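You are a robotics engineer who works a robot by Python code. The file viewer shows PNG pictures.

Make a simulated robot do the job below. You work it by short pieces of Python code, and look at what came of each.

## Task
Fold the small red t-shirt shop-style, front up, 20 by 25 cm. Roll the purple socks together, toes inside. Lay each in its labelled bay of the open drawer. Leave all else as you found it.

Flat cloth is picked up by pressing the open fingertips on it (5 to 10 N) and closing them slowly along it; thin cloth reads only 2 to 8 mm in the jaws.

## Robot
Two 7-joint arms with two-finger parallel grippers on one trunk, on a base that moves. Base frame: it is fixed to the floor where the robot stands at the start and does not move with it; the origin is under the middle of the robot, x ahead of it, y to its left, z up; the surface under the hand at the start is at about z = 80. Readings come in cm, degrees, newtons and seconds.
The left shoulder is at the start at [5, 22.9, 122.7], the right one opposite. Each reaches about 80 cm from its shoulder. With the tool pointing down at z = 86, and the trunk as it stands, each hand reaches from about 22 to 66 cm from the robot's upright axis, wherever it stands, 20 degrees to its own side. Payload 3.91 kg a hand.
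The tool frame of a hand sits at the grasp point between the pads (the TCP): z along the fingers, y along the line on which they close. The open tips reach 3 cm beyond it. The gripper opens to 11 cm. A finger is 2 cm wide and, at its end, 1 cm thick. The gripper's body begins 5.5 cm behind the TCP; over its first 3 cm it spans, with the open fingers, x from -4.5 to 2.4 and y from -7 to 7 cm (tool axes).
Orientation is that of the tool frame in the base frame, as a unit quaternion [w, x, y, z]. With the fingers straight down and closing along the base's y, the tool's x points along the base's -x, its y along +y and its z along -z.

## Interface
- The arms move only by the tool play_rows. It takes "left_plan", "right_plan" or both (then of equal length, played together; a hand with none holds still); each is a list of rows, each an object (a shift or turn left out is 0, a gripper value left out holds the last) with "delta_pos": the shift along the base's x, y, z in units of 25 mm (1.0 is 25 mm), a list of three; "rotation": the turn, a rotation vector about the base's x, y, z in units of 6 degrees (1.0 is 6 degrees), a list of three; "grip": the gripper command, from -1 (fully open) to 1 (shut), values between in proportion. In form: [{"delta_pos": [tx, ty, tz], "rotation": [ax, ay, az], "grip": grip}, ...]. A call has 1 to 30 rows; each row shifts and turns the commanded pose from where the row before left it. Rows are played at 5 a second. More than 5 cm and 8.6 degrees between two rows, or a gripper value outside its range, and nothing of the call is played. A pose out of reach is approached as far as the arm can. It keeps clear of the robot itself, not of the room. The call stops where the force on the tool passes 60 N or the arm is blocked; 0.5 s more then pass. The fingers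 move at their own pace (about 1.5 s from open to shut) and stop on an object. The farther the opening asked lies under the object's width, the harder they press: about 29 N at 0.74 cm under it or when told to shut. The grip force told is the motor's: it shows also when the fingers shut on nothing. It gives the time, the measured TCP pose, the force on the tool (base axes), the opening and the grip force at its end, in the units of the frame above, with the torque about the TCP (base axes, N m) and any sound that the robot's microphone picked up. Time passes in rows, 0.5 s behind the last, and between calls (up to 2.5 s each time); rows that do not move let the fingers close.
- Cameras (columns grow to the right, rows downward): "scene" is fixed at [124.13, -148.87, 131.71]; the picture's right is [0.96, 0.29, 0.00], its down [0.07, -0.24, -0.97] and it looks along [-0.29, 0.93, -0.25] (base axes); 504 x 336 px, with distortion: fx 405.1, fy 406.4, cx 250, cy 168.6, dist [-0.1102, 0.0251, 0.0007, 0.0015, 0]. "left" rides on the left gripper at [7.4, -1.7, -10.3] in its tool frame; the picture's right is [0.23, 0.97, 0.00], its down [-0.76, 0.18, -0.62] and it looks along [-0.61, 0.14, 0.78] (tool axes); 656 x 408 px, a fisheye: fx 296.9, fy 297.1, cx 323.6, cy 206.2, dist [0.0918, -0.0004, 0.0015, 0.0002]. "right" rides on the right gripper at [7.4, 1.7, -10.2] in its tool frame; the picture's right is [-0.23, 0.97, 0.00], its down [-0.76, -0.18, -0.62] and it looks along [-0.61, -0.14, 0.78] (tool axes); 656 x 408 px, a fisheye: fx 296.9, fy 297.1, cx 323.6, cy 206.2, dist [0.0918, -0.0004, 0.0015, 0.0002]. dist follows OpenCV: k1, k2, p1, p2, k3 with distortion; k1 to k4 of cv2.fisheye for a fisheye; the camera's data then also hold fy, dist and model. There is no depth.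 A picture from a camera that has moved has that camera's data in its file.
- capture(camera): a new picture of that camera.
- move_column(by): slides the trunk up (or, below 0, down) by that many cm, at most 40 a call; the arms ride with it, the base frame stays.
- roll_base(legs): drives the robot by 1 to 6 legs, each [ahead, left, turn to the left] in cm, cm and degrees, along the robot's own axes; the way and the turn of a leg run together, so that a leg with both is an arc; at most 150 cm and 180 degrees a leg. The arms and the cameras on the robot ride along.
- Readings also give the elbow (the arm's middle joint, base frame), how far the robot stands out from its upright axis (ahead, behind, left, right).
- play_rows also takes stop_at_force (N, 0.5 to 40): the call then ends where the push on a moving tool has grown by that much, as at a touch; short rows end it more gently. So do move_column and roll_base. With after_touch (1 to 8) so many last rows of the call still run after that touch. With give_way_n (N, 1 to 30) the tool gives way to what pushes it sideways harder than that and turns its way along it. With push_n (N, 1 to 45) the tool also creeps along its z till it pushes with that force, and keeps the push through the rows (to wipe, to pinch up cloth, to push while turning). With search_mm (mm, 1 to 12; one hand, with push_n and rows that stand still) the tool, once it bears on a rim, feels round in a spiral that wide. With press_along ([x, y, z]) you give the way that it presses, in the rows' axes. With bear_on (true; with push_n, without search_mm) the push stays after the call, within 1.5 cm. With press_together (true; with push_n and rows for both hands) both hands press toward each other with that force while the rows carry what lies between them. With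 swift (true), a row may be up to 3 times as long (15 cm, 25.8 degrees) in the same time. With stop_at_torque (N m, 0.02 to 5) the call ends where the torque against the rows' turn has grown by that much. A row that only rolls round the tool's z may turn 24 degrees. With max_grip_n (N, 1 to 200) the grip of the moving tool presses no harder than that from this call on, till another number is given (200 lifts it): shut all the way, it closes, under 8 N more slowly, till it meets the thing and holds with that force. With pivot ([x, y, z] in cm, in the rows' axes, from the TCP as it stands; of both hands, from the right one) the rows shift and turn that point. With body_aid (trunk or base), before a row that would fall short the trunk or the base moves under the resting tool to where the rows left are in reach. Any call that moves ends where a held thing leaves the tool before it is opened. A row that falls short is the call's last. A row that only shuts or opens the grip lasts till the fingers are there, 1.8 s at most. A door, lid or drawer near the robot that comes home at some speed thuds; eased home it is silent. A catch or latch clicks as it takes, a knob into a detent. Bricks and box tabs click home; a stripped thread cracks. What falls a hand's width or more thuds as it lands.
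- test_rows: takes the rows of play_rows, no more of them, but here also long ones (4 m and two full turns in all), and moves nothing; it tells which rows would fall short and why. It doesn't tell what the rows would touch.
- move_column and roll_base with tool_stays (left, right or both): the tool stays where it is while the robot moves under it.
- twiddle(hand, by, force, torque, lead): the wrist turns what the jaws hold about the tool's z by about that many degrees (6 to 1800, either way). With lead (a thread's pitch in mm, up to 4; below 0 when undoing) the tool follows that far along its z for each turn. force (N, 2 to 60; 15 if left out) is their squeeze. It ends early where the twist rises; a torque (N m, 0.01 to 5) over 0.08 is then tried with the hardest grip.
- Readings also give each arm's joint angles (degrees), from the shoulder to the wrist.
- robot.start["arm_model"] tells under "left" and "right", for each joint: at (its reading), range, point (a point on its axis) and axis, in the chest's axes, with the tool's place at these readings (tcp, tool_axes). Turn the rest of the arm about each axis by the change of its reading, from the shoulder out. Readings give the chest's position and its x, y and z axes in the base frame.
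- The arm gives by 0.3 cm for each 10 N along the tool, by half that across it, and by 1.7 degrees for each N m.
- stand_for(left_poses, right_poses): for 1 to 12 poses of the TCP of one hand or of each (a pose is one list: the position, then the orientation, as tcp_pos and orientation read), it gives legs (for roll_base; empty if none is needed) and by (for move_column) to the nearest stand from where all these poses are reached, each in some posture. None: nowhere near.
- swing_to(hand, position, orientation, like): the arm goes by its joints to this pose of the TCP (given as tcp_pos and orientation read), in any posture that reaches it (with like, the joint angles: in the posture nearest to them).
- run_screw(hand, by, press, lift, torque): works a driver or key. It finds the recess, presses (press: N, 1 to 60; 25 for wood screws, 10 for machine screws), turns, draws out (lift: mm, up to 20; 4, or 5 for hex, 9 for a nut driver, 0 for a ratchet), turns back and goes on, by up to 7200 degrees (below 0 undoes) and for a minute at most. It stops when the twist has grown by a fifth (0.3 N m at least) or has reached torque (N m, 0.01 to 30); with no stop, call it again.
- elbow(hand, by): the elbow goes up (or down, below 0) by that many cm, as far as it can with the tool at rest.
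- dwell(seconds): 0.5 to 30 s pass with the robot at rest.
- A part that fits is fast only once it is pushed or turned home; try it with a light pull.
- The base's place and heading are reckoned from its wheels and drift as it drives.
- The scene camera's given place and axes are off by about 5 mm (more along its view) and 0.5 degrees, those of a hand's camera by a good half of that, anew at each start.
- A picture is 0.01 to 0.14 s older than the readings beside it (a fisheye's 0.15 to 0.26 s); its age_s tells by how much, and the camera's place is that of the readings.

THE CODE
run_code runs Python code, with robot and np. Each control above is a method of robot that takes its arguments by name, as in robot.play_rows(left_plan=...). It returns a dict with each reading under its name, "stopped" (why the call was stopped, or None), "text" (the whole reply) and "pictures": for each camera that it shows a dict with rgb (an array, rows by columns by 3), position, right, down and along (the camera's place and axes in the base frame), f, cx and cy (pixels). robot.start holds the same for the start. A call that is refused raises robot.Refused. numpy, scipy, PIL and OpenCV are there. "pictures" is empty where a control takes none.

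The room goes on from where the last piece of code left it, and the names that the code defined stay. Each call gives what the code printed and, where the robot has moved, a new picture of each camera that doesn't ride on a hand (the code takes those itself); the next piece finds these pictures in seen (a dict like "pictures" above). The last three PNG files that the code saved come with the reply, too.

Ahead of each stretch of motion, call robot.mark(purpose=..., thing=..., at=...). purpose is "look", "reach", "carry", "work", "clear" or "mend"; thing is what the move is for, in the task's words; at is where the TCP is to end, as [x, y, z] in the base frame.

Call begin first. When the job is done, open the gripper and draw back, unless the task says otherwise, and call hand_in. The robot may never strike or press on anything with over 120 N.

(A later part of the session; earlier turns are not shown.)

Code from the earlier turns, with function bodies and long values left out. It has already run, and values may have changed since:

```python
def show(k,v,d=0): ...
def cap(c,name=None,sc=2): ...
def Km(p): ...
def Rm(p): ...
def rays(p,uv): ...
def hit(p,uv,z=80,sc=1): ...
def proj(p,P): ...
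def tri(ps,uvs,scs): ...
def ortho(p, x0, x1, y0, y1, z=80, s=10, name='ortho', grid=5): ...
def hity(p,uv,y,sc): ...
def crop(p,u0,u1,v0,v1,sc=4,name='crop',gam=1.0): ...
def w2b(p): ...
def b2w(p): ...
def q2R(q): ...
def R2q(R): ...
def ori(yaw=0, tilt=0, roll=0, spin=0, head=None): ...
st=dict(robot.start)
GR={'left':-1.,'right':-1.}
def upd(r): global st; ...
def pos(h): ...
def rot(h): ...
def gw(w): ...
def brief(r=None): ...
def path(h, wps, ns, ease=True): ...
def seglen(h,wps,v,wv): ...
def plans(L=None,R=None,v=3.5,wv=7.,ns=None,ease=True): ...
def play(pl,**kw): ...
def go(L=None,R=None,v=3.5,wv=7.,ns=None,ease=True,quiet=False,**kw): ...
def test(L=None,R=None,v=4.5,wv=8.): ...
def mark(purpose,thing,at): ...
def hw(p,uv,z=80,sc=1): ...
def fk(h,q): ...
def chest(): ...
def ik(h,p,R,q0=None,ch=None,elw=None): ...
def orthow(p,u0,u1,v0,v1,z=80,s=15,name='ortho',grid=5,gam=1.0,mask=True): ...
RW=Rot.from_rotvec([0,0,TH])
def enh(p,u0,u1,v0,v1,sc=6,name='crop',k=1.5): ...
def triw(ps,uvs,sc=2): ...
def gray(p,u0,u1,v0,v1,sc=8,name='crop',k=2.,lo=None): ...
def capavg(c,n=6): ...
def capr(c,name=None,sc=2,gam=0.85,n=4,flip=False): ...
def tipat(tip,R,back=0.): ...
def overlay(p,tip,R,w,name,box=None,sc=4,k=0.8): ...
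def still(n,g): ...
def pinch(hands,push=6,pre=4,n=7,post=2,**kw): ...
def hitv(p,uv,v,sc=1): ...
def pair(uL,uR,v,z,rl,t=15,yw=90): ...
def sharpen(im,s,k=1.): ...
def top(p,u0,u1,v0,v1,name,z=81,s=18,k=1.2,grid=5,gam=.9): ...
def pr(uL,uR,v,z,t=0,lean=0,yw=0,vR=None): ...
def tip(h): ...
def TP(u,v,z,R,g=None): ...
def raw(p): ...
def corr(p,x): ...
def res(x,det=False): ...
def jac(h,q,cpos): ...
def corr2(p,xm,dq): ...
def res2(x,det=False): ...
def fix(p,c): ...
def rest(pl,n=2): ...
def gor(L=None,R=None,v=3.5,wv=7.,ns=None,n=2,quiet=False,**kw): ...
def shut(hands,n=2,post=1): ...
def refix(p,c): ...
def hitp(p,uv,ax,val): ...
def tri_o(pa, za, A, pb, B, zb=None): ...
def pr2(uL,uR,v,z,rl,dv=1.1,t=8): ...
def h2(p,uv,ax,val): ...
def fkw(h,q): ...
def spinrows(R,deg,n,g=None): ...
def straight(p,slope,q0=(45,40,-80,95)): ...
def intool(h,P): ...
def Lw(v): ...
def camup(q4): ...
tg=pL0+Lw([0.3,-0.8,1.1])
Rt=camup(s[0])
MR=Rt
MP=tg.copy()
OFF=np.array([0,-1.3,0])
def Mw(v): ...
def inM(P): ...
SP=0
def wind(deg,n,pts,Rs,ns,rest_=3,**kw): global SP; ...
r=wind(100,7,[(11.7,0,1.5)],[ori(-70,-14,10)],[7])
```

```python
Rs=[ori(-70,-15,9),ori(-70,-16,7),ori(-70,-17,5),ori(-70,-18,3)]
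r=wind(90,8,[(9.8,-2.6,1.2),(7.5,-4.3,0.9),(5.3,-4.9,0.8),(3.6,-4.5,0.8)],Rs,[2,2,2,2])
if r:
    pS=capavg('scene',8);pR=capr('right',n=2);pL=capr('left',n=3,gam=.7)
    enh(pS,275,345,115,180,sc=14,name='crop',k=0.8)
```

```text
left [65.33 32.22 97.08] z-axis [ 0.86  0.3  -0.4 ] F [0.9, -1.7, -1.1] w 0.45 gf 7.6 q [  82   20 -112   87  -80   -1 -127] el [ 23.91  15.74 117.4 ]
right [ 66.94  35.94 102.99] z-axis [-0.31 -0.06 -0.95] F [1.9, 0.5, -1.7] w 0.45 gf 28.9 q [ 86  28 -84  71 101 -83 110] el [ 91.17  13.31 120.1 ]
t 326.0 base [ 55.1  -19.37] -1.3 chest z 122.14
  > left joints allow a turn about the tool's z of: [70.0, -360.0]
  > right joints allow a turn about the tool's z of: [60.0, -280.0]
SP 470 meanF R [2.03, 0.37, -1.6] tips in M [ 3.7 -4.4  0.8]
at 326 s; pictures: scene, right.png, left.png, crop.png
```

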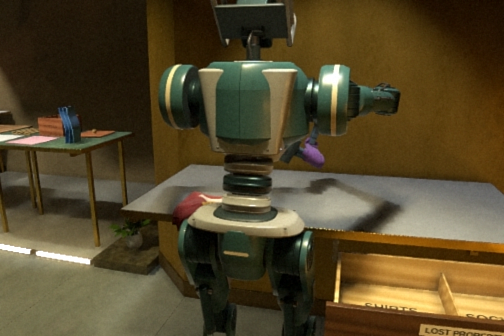

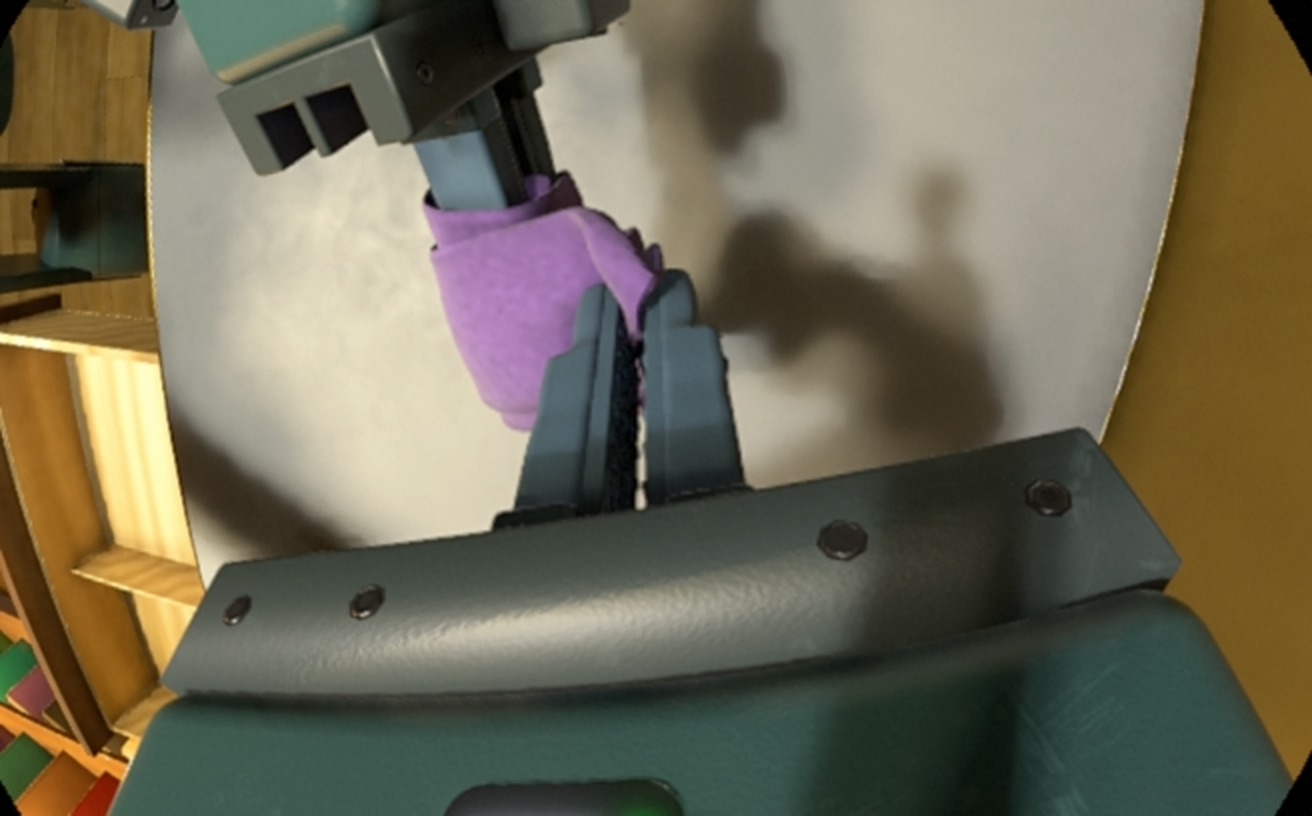

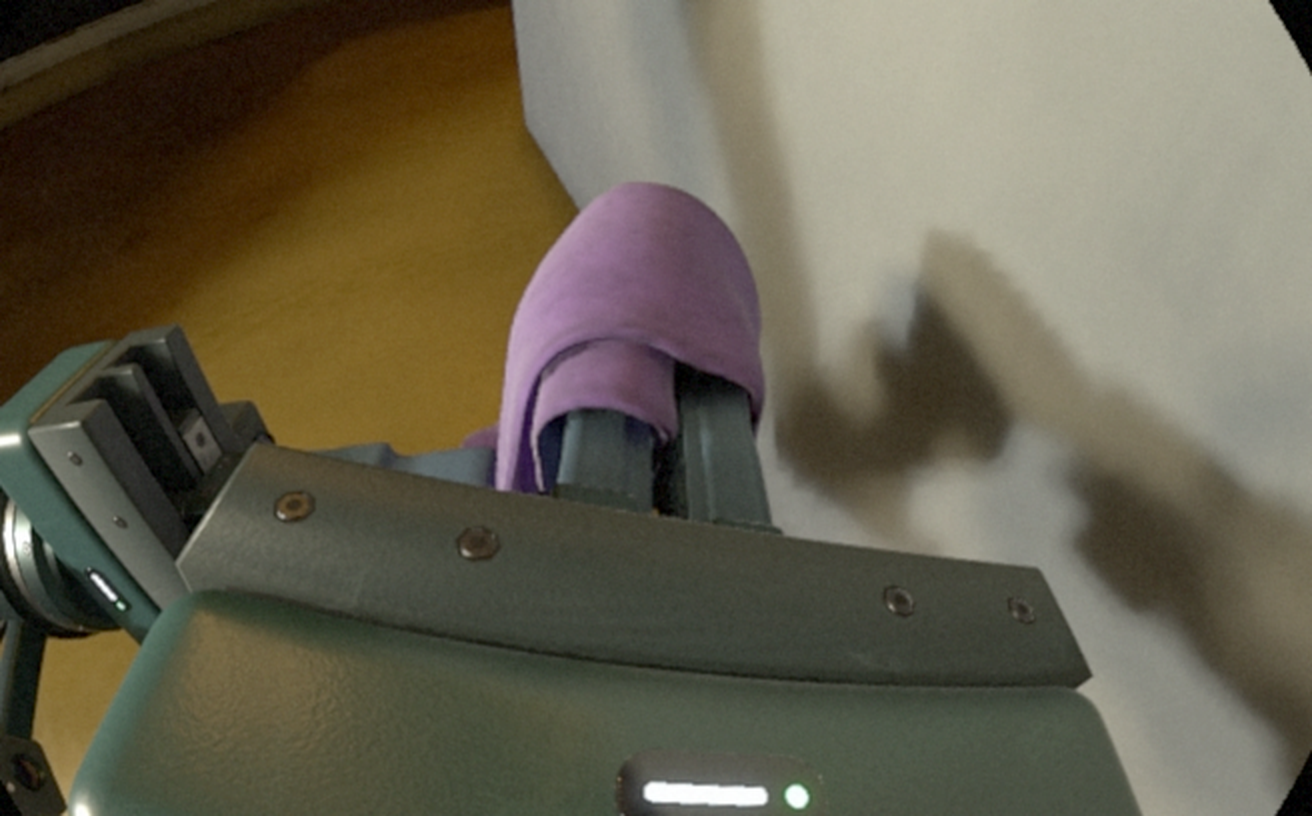

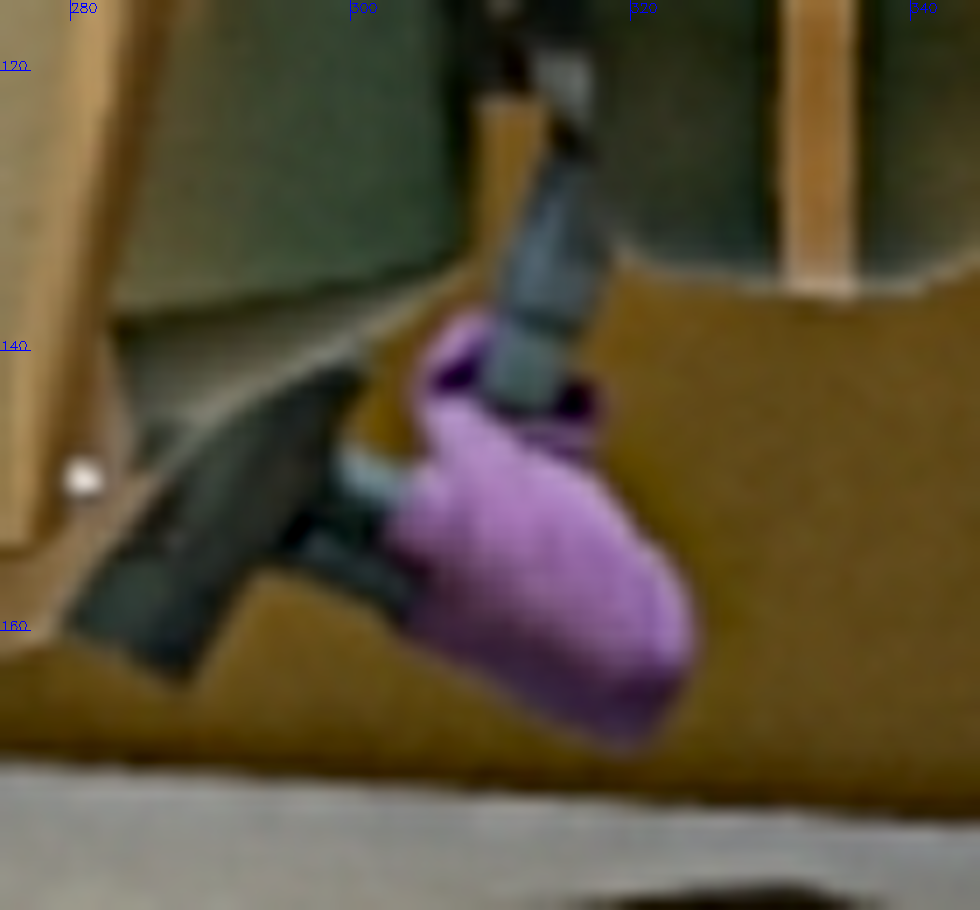

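```python
Rg=ori(-70.5,-20,0)
def MP_(p,R,g): return (tipat(Mw(p)+OFF,R),R,g)
W=[MP_((3.9,-4.5,1.2),ori(-70,-18,3),gw(3.0)),MP_((5.2,-3.0,2.5),Rg,gw(7)),MP_((5.2,-0.3,4.1),Rg,gw(9))]
r=test(R=W)
if 'every row' in r['text']:
    mark('reach','purple socks, the roll',W[-1][0])
    gor(R=W,ns=[3,3,3],n=2)
    pS=capavg('scene',8);pR=capr('right',n=2);pL=capr('left',n=3,gam=.7)
    enh(pS,275,345,115,180,sc=14,name='crop',k=0.8)
```

```text
every row is in reach
left [65.36 32.2  97.06] z-axis [ 0.86  0.3  -0.4 ] F [1.3, -1.7, -1.0] w 0.45 gf 7.5 q [  82   20 -112   87  -80   -1 -127] el [ 23.91  15.74 117.4 ]
right [ 71.77  33.49 102.96] z-axis [-0.32 -0.12 -0.94] F [2.1, 0.5, -1.6] w 9.0 gf 0.1 q [ 84  36 -83  76 104 -86 109] el [ 95.07  11.1  119.7 ]
t 328.4 base [ 55.1  -19.37] -1.3 chest z 122.14
  > right joints allow a turn about the tool's z of: [60.0, -280.0]
at 328 s; pictures: scene, right.png, left.png, crop.png
```

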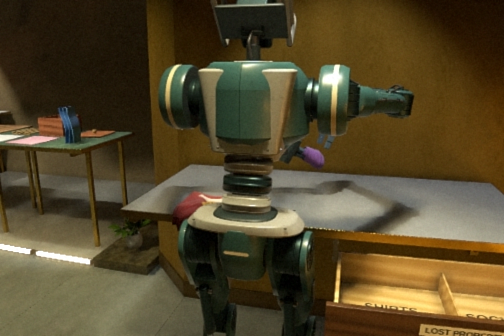

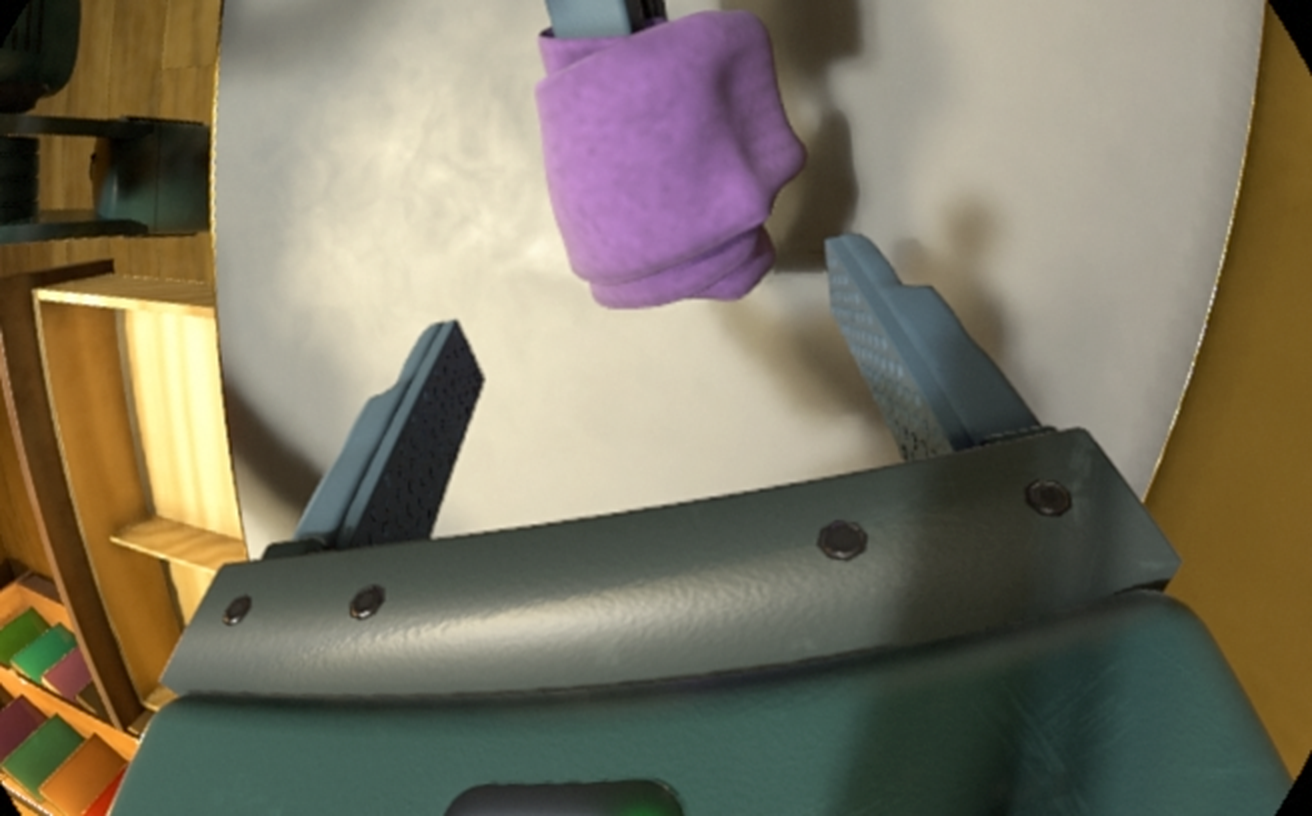

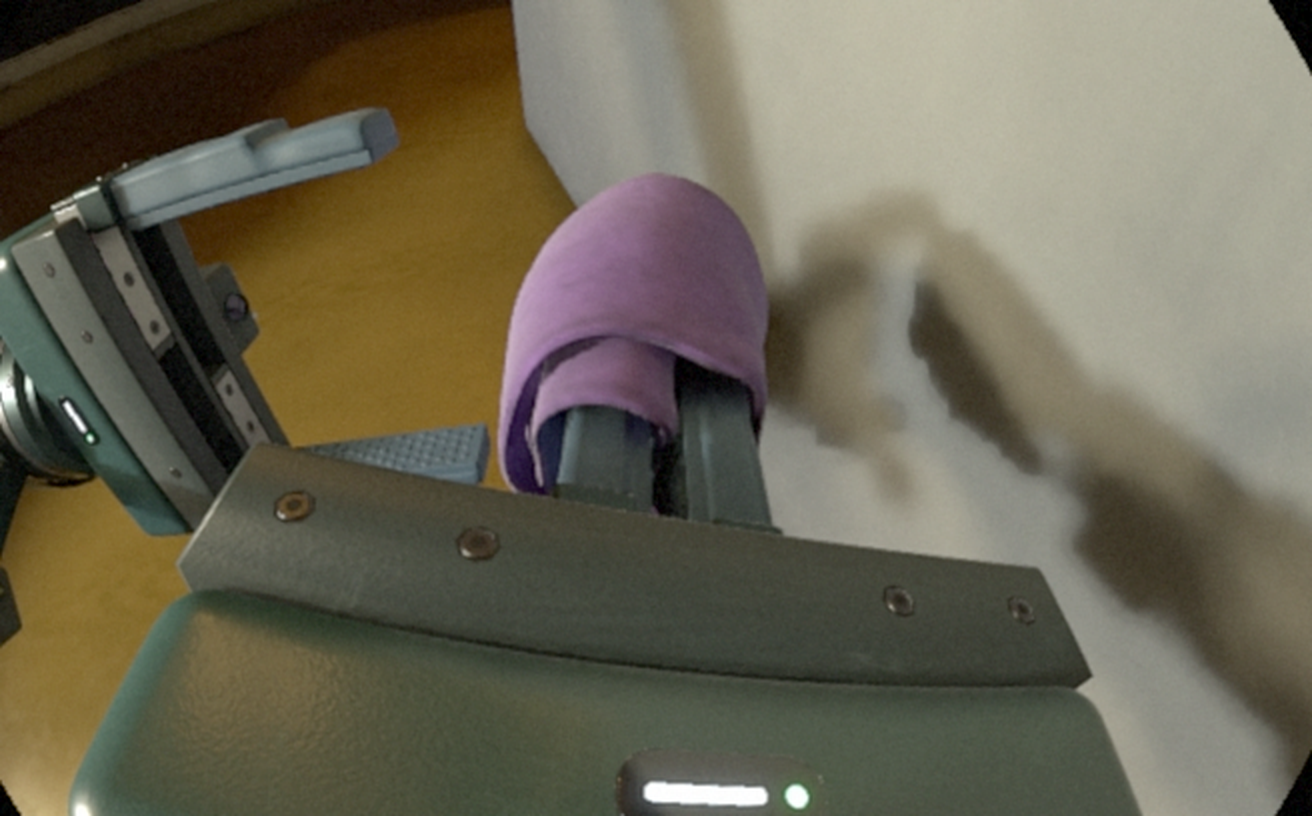

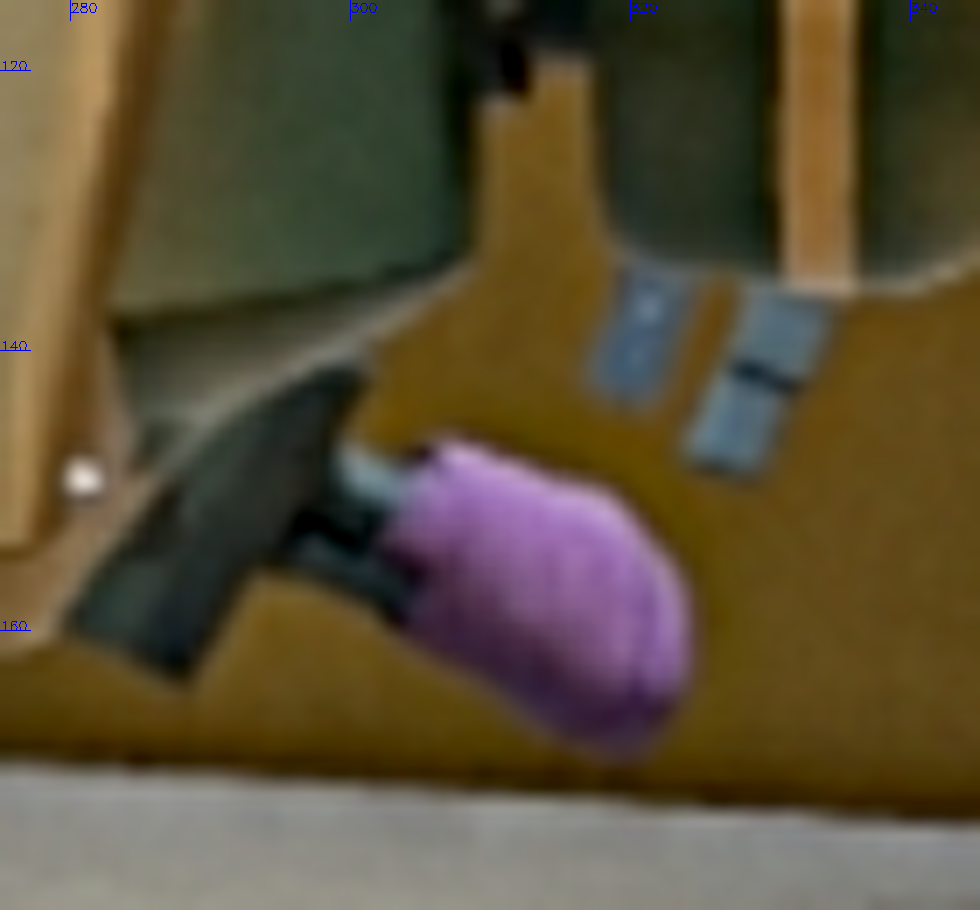

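```python
def hitM(p,uv,x=0,off=OFF):
    r=MR.inv().apply(rays(p,np.array(uv,float).reshape(-1,2)));o=inM(b2w(p['position'])-off)
    return (o+r*((x-o[0])/r[:,0])[:,None]).round(1)
print(hitM(pR,[(269,45),(276,100),(288,135),(298,150),(340,150),(387,130),(402,76),(383,10),(270,16)],0))
print(hitM(pR,[(274,5),(315,12),(292,10),(330,5)],1.5))
for nm,P in (('tip',(0,0,3)),('tcp',(0,0,0)),('z5',(0,0,5)),('z-3',(0,0,-3))): print(nm,proj(pR,w2b(Mw(P)+OFF)),proj(pS,w2b(Mw(P))))
print('right tips',proj(pS,w2b(tip('right'))), inM(tip('right')-OFF))
```

```text
[[ 0.   1.5 -0.8]
 [ 0.   2.2  2.6]
 [ 0.   2.2  5.2]
 [ 0.   1.9  6.5]
 [ 0.  -1.   7.1]
 [ 0.  -4.3  6.3]
 [ 0.  -5.7  2.8]
 [ 0.  -5.1 -1.3]
 [ 0.   1.  -2.3]]
[[ 1.5  0.3 -2.9]
 [ 1.5 -1.5 -2.1]
 [ 1.5 -0.4 -2.4]
 [ 1.5 -2.3 -2.2]]
tip [[311.49  97.96]] [[316.21 158.25]]
tcp [[298.41  51.29]] [[309.47 155.33]]
z5 [[319.18 125.78]] [[320.68 160.18]]
z-3 [[283.57  -0.66]] [[302.67 152.39]]
right tips [[323.96 147.95]] [ 5.13 -0.37  4.13]
at 328 s; pictures: none, as the robot has not moved
```

```python
Rg=ori(-70.5,-22,0)
W=[MP_((3.0,-0.8,4.25),Rg,gw(9.8)),MP_((-2.7,-0.7,4.25),Rg,gw(9.6))]
r=test(R=W)
if 'every row' in r['text']:
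    mark('reach','purple socks, the roll',W[-1][0])
    pl=plans(R=W,ns=[2,4])['right_plan']+[dict(grip=float(g)) for g in np.linspace(gw(9.6),gw(1.3),7)[1:]]+still(2,gw(1.3))
    r=play({'right_plan':pl});brief(r)
    pS=capavg('scene',8);pR=capr('right',n=2);pL=capr('left',n=3,gam=.7)
    enh(pS,275,345,115,180,sc=14,name='crop',k=0.8)
```

```text
every row is in reach
left [65.46 32.02 97.09] z-axis [ 0.87  0.3  -0.4 ] F [2.1, -4.3, -0.6] w 0.42 gf 6.2 q [  82   20 -112   87  -79   -1 -127] el [ 23.91  15.74 117.4 ]
right [68.84 32.86 95.84] z-axis [-0.36 -0.11 -0.93] F [1.2, 3.2, -1.4] w 3.63 gf 26.3 q [ 77  34 -86  76 101 -76 109] el [ 93.88  11.26 116.4 ]
t 333.1 base [ 55.1  -19.37] -1.3 chest z 122.15
  > right joints allow a turn about the tool's z of: [60.0, -280.0]
at 333 s; pictures: scene, right.png, left.png, crop.png
```

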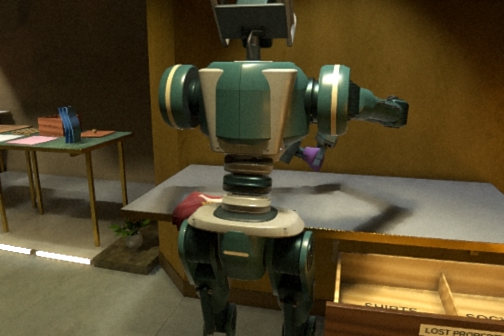

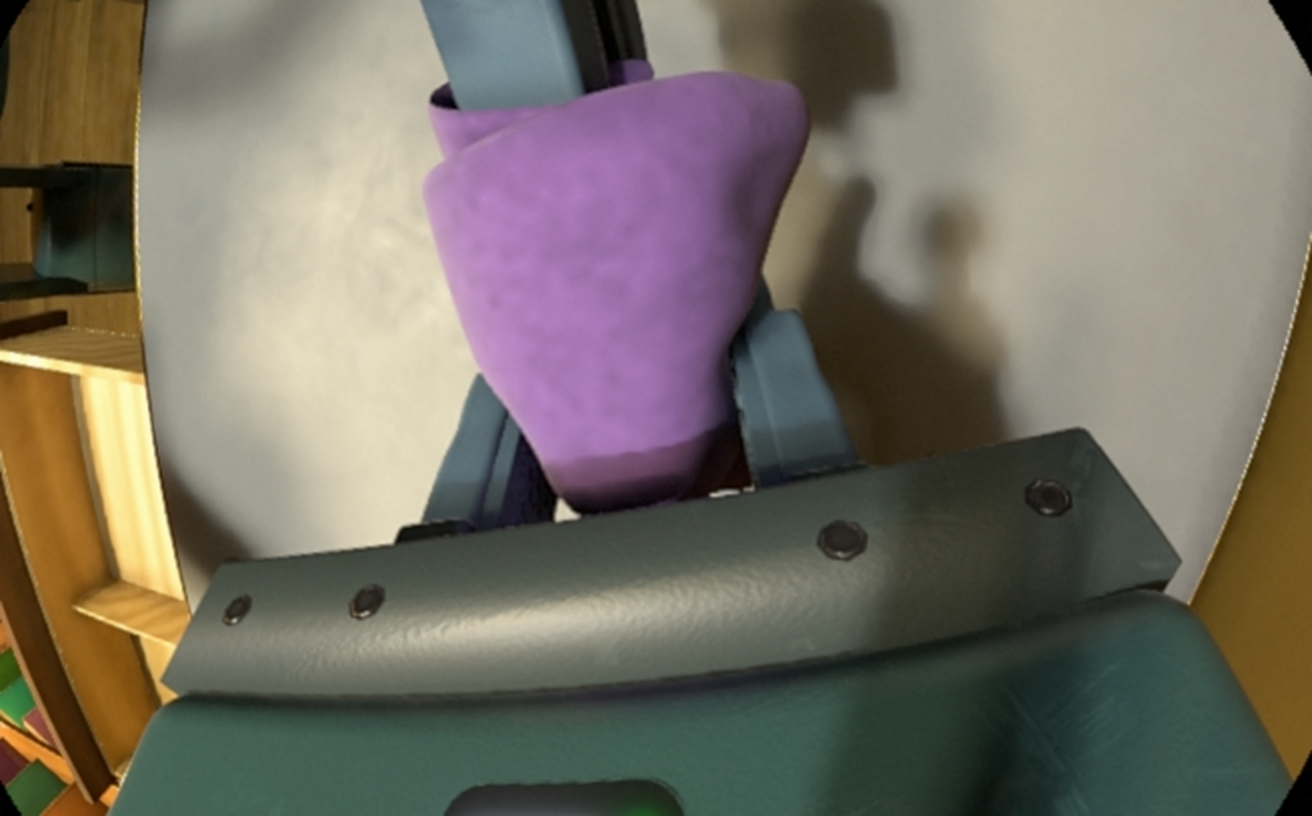

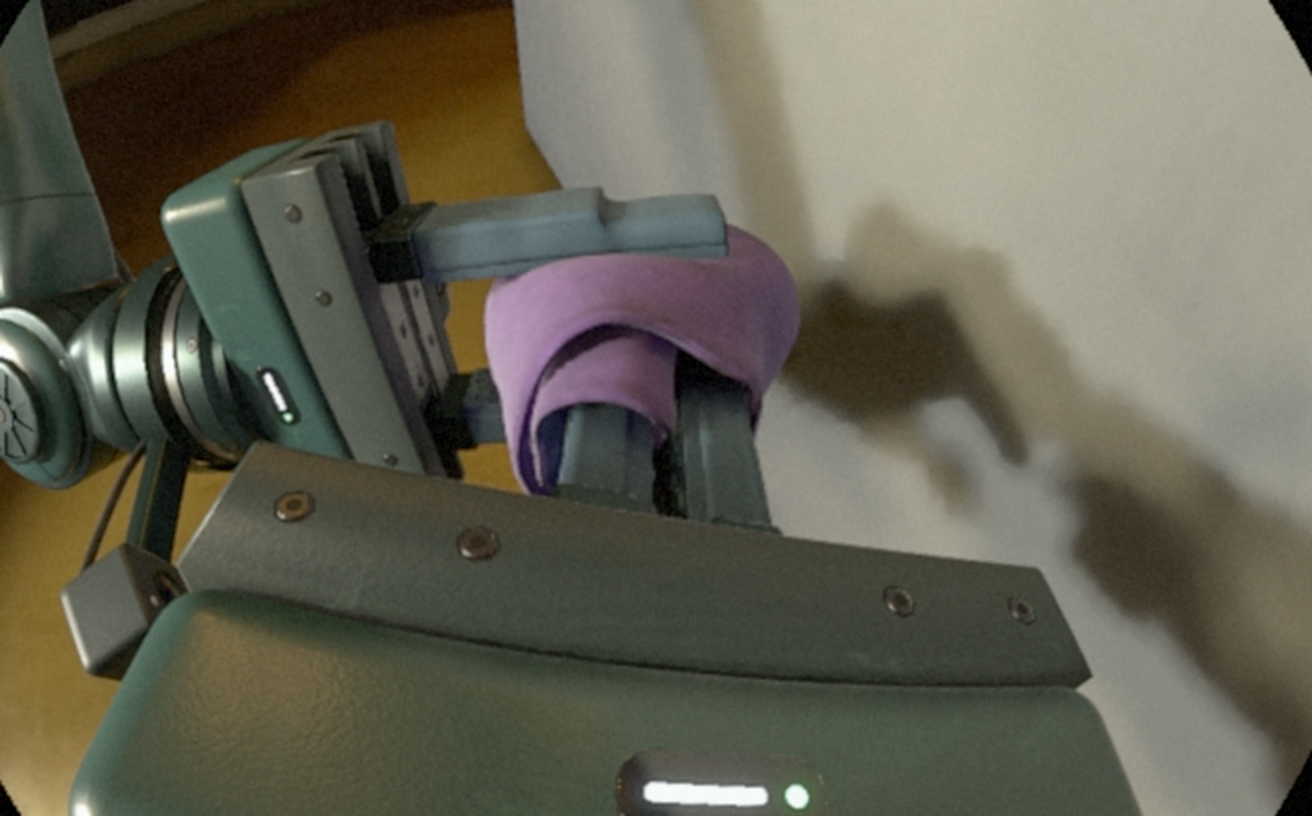

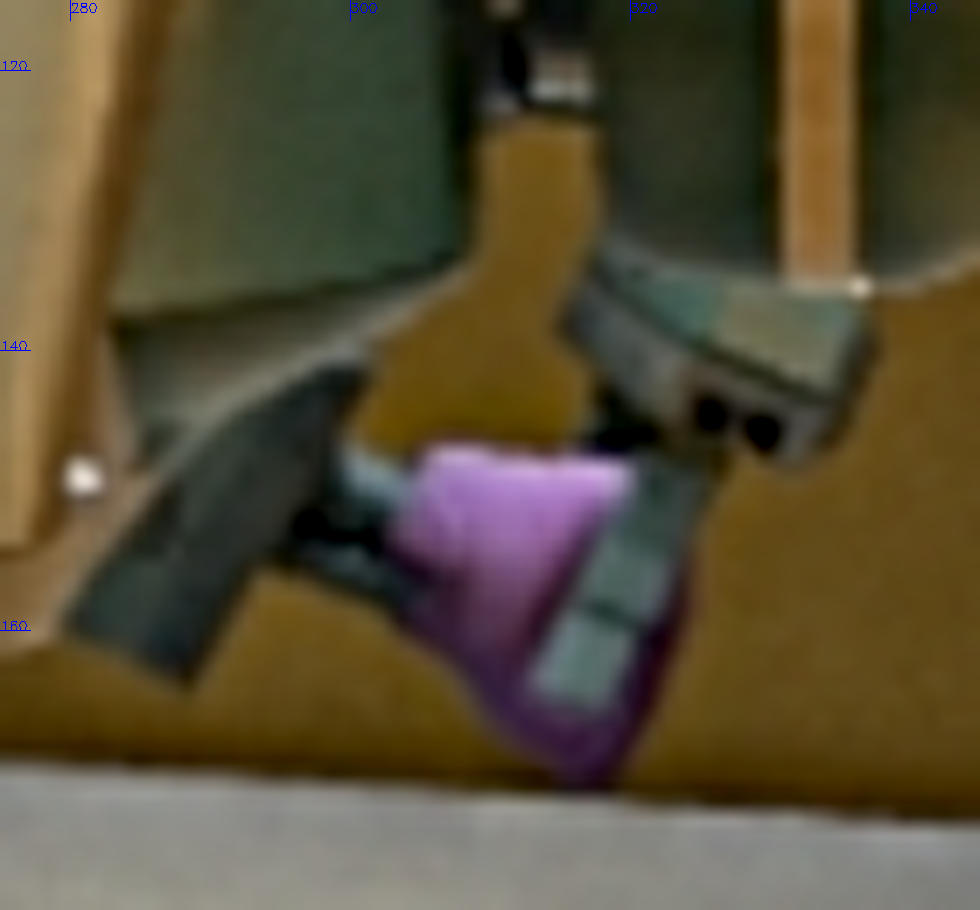

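```python
mark('clear','purple socks, left fingers out of the roll',Mw((0,0,-2.2)))
gl=gw(1.2);gr=GR['right']
d=(MR.apply([0,0,-0.55])/2.5).tolist()
pl=dict(left_plan=still(2,1)+still(2,gl)+[dict(delta_pos=d,grip=gl) for i in range(4)]+still(3,gl),right_plan=still(11,gr))
r=play(pl,max_grip_n=4,stop_at_force=18);brief(r)
pS=capavg('scene',8);pR=capr('right',n=2);pL=capr('left',n=3,gam=.7)
enh(pS,275,345,115,180,sc=14,name='crop',k=0.8)
```

```text
left [63.48 31.53 97.94] z-axis [ 0.86  0.3  -0.4 ] F [0.1, -0.1, -0.2] w 1.14 gf 0.0 q [  86   22 -116   91  -77   -4 -127] el [ 22.39  15.52 119.41]
right [68.84 32.81 95.76] z-axis [-0.35 -0.12 -0.93] F [0.0, -0.5, 0.0] w 2.16 gf 0.0 q [ 77  33 -86  76 101 -77 108] el [ 93.7   11.37 116.39]
t 336.3 base [ 55.1  -19.37] -1.3 chest z 122.15
  > left joints allow a turn about the tool's z of: [60.0, -360.0]
  > right joints allow a turn about the tool's z of: [60.0, -280.0]
at 336 s; pictures: scene, right.png, left.png, crop.png
```

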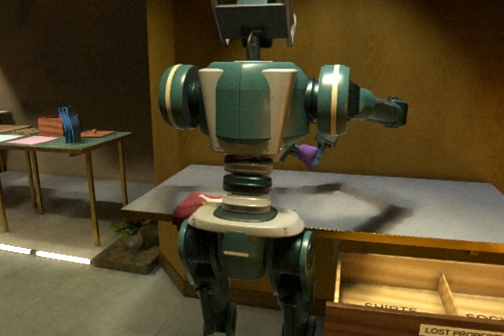

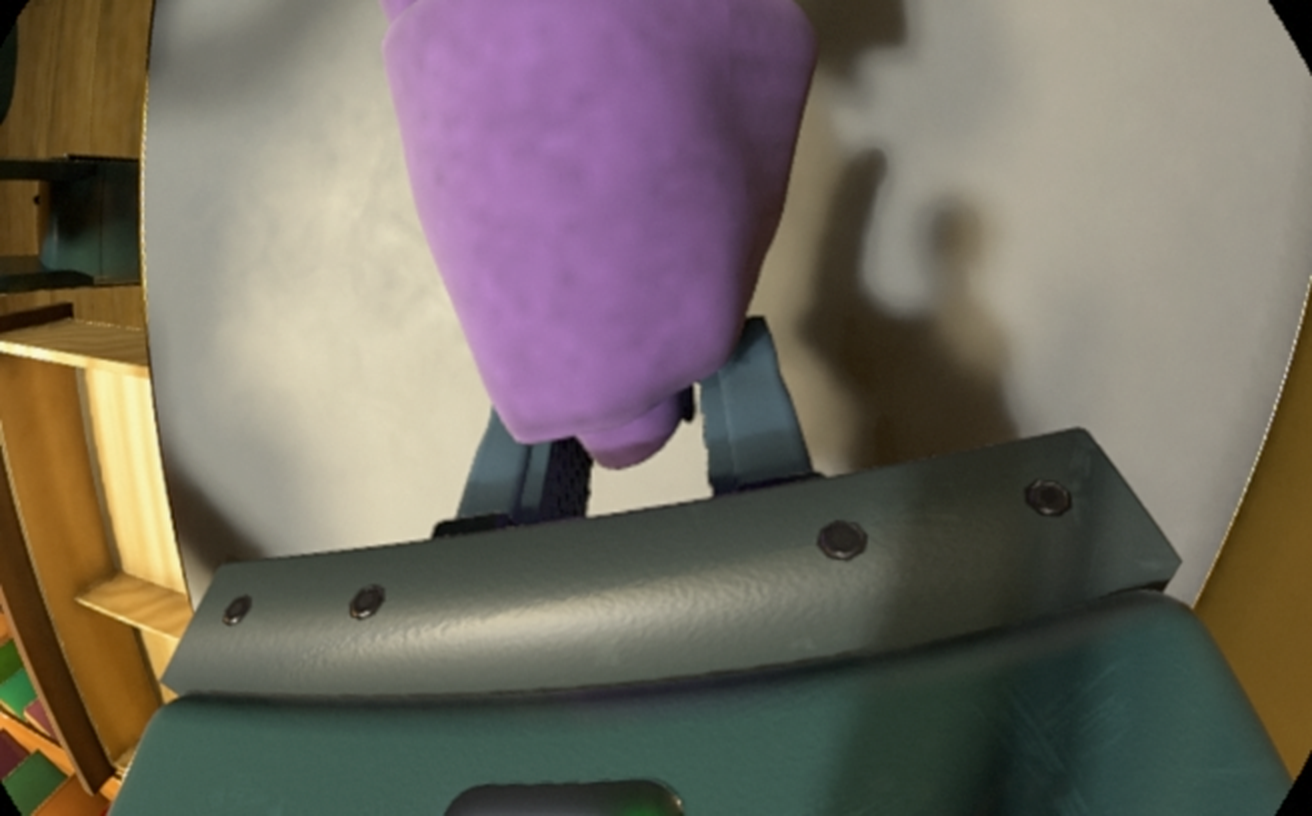

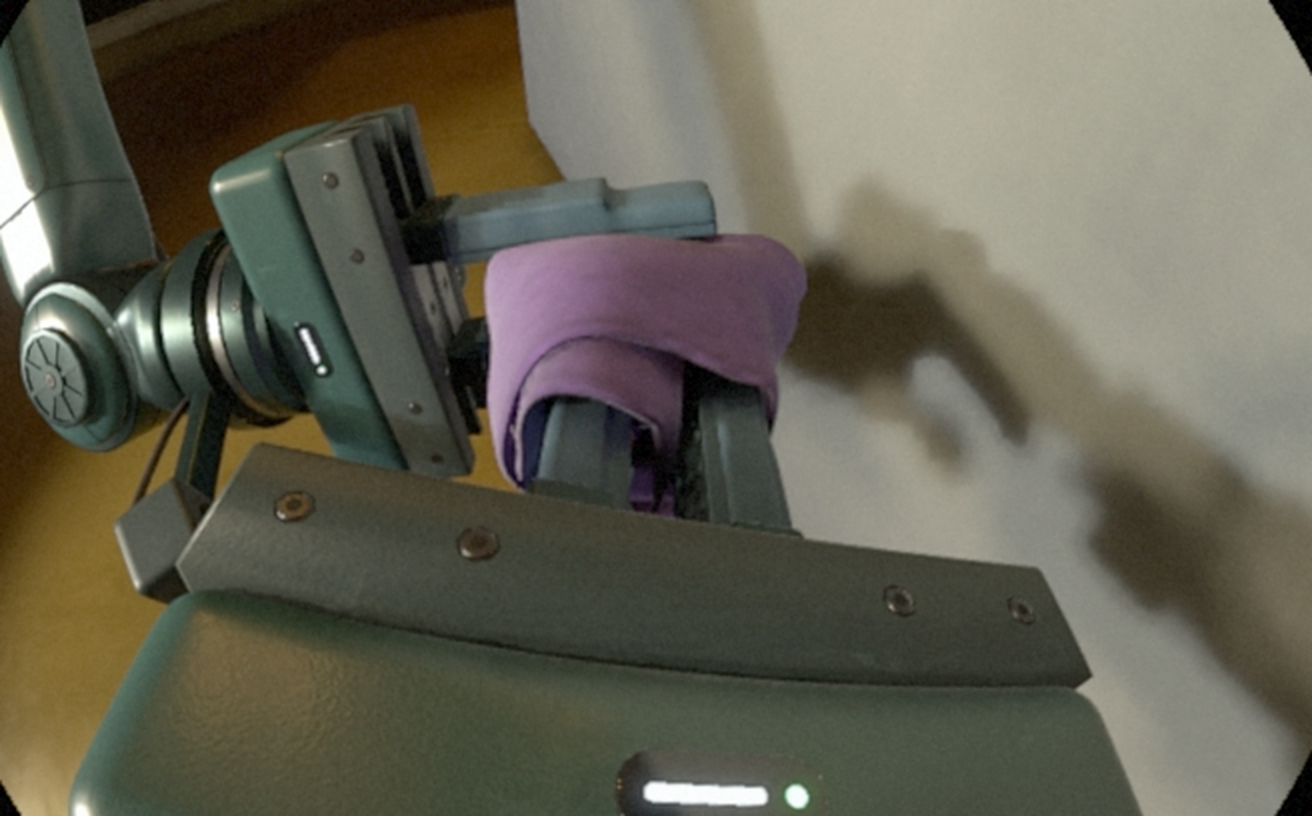

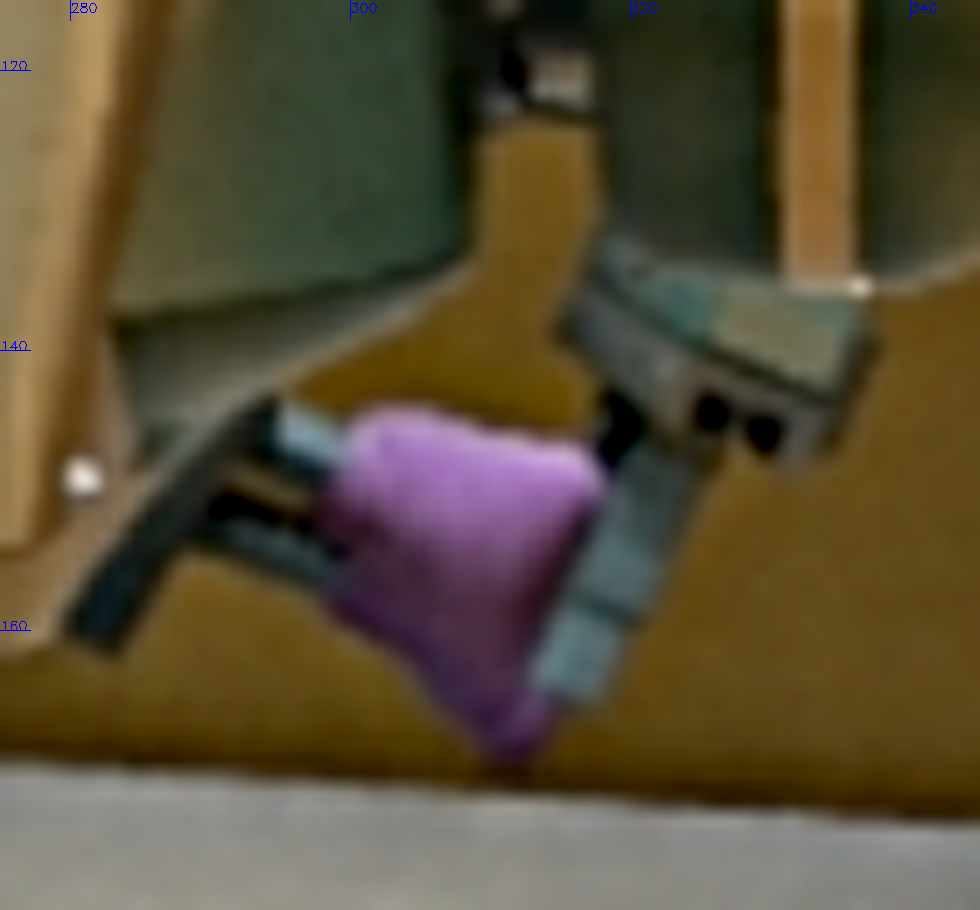

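```python
W=[MP_((-2.7,-0.6,4.25),Rg,gw(5.8)),MP_((-3.2,-0.5,2.85),Rg,gw(5.8))]
mark('mend','purple socks, the roll',W[-1][0])
pl=plans(R=W,ns=[3,2])['right_plan']+[dict(grip=float(g)) for g in np.linspace(gw(5.8),1,5)[1:]]+still(2,1)
r=play({'right_plan':pl},max_grip_n=200);brief(r)
pS=capavg('scene',8);pR=capr('right',n=2);pL=capr('left',n=3,gam=.7)
enh(pS,275,345,115,180,sc=14,name='crop',k=0.8)
```

```text
left [63.39 31.4  97.97] z-axis [ 0.86  0.3  -0.4 ] F [-3.4, -4.5, 1.8] w 1.14 gf 0.1 q [  86   23 -116   92  -77   -4 -127] el [ 22.32  15.51 119.41]
right [67.76 32.19 95.81] z-axis [-0.35 -0.12 -0.93] F [3.0, 4.1, -0.2] w 0.96 gf 27.7 q [ 77  33 -86  78 100 -77 111] el [ 93.48  11.47 116.31]
t 340.3 base [ 55.1  -19.37] -1.3 chest z 122.15
  > right joints allow a turn about the tool's z of: [60.0, -280.0]
at 344 s; pictures: scene, right.png, left.png, crop.png
```

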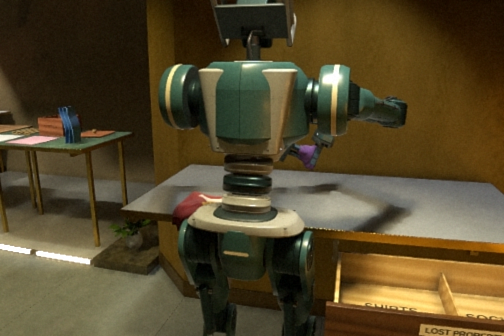

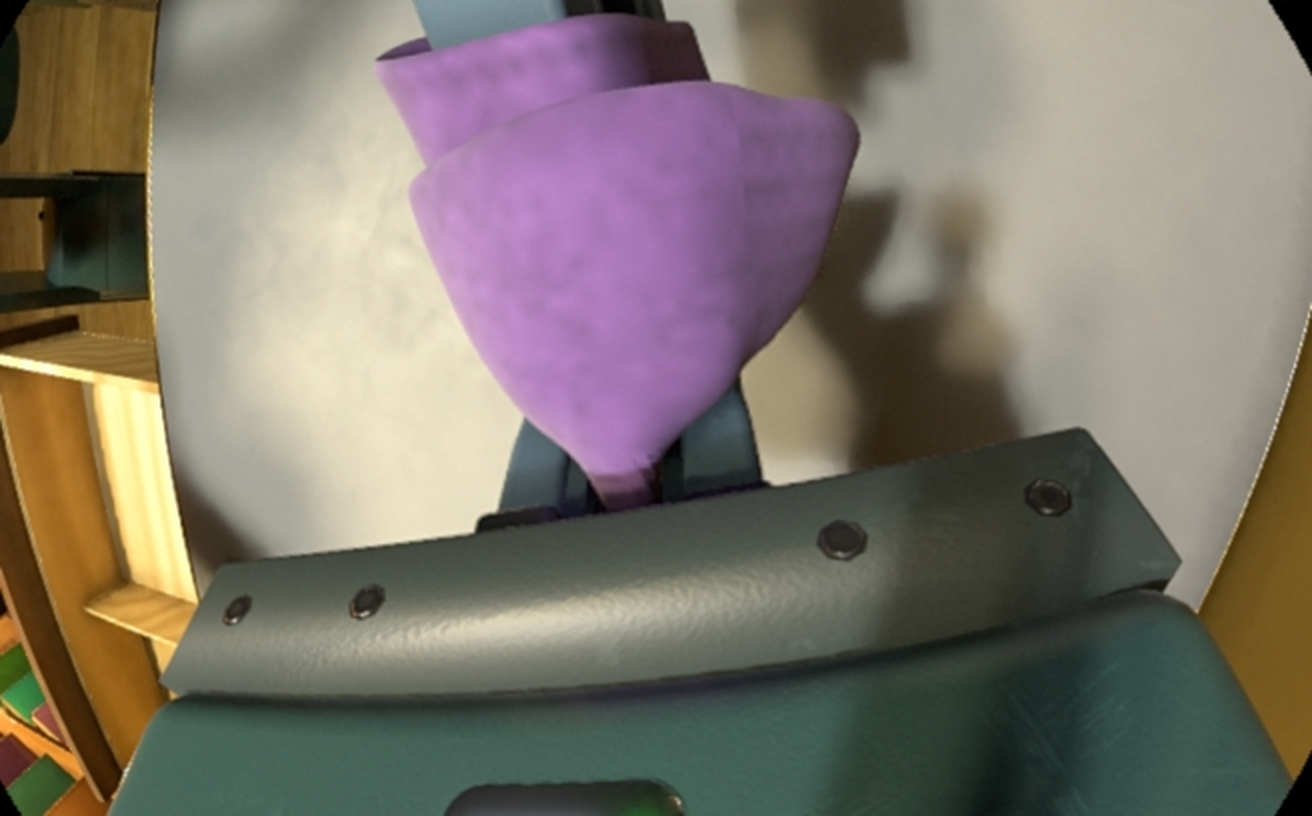

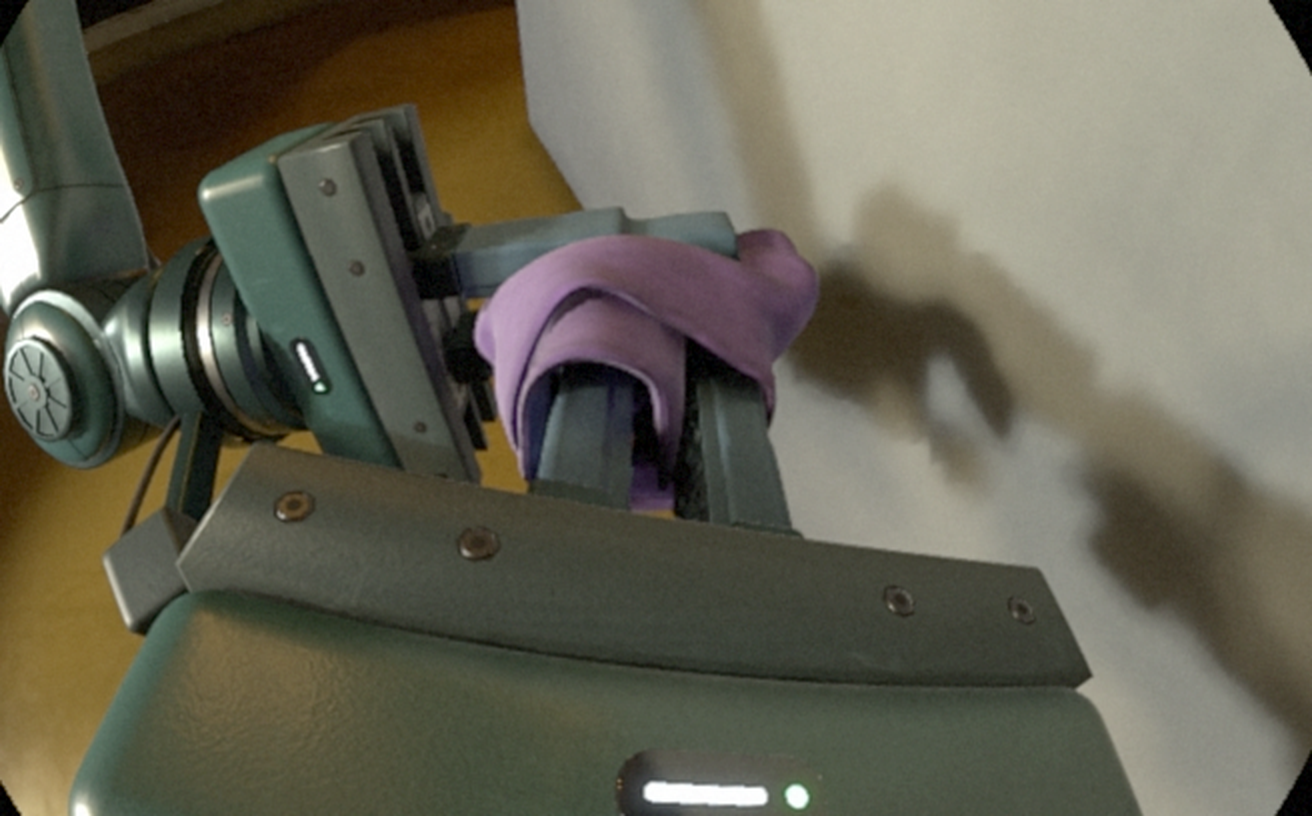

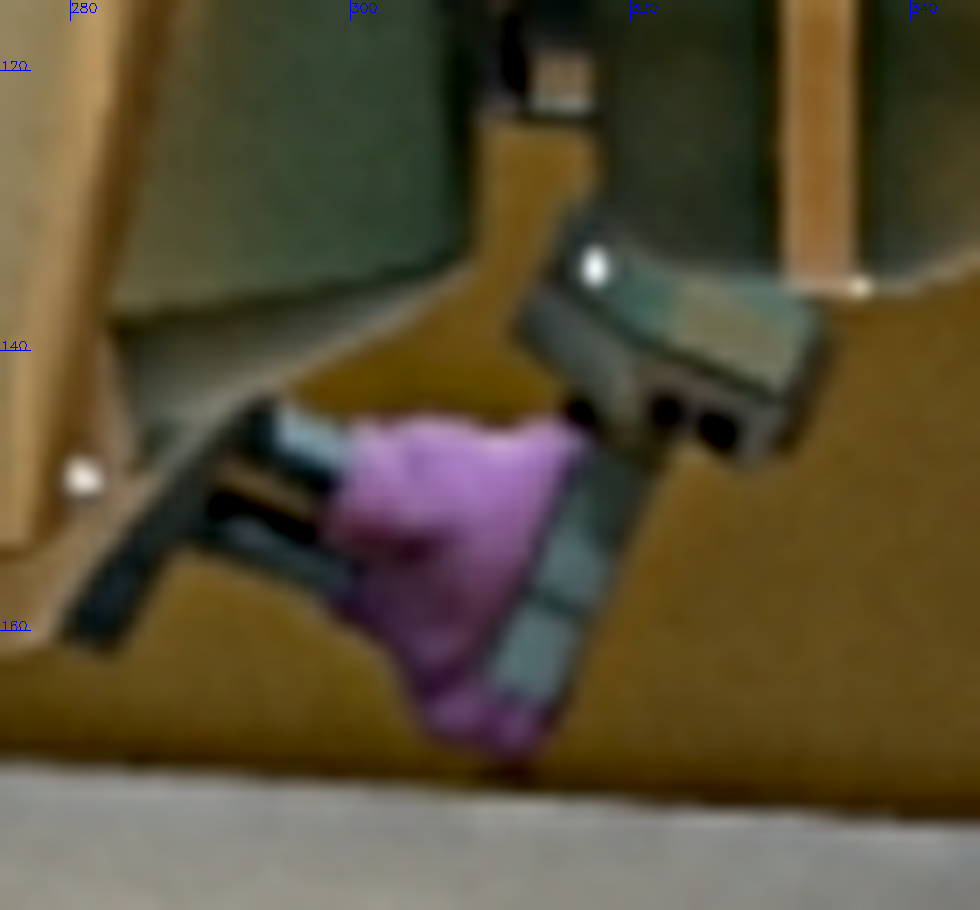

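```python
mark('clear','purple socks, left fingers out of the roll',Mw((0,0,-5)))
d=(MR.apply([0,0,-0.56])/2.5).tolist();gl=GR['left']
pl=dict(left_plan=[dict(delta_pos=d,grip=gl) for i in range(5)]+still(2,gl))
r=play(pl,stop_at_force=15);brief(r)
pS=capavg('scene',8);pR=capr('right',n=2);pL=capr('left',n=3,gam=.7)
enh(pS,275,345,115,180,sc=14,name='crop',k=0.8)
```

```text
left [61.08 30.66 99.1 ] z-axis [ 0.86  0.3  -0.4 ] F [0.2, -0.2, -0.2] w 1.17 gf 0.1 q [  87   28 -115   96  -71   -2 -135] el [ 19.75  14.56 120.  ]
right [67.57 32.04 95.86] z-axis [-0.35 -0.12 -0.93] F [-0.4, -0.1, -0.1] w 0.9 gf 26.1 q [ 77  33 -86  78 100 -77 111] el [ 93.5   11.47 116.39]
t 346.2 base [ 55.1  -19.38] -1.3 chest z 122.3
  > left joints allow a turn about the tool's z of: [60.0, -360.0]
at 346 s; pictures: scene, right.png, left.png, crop.png
```

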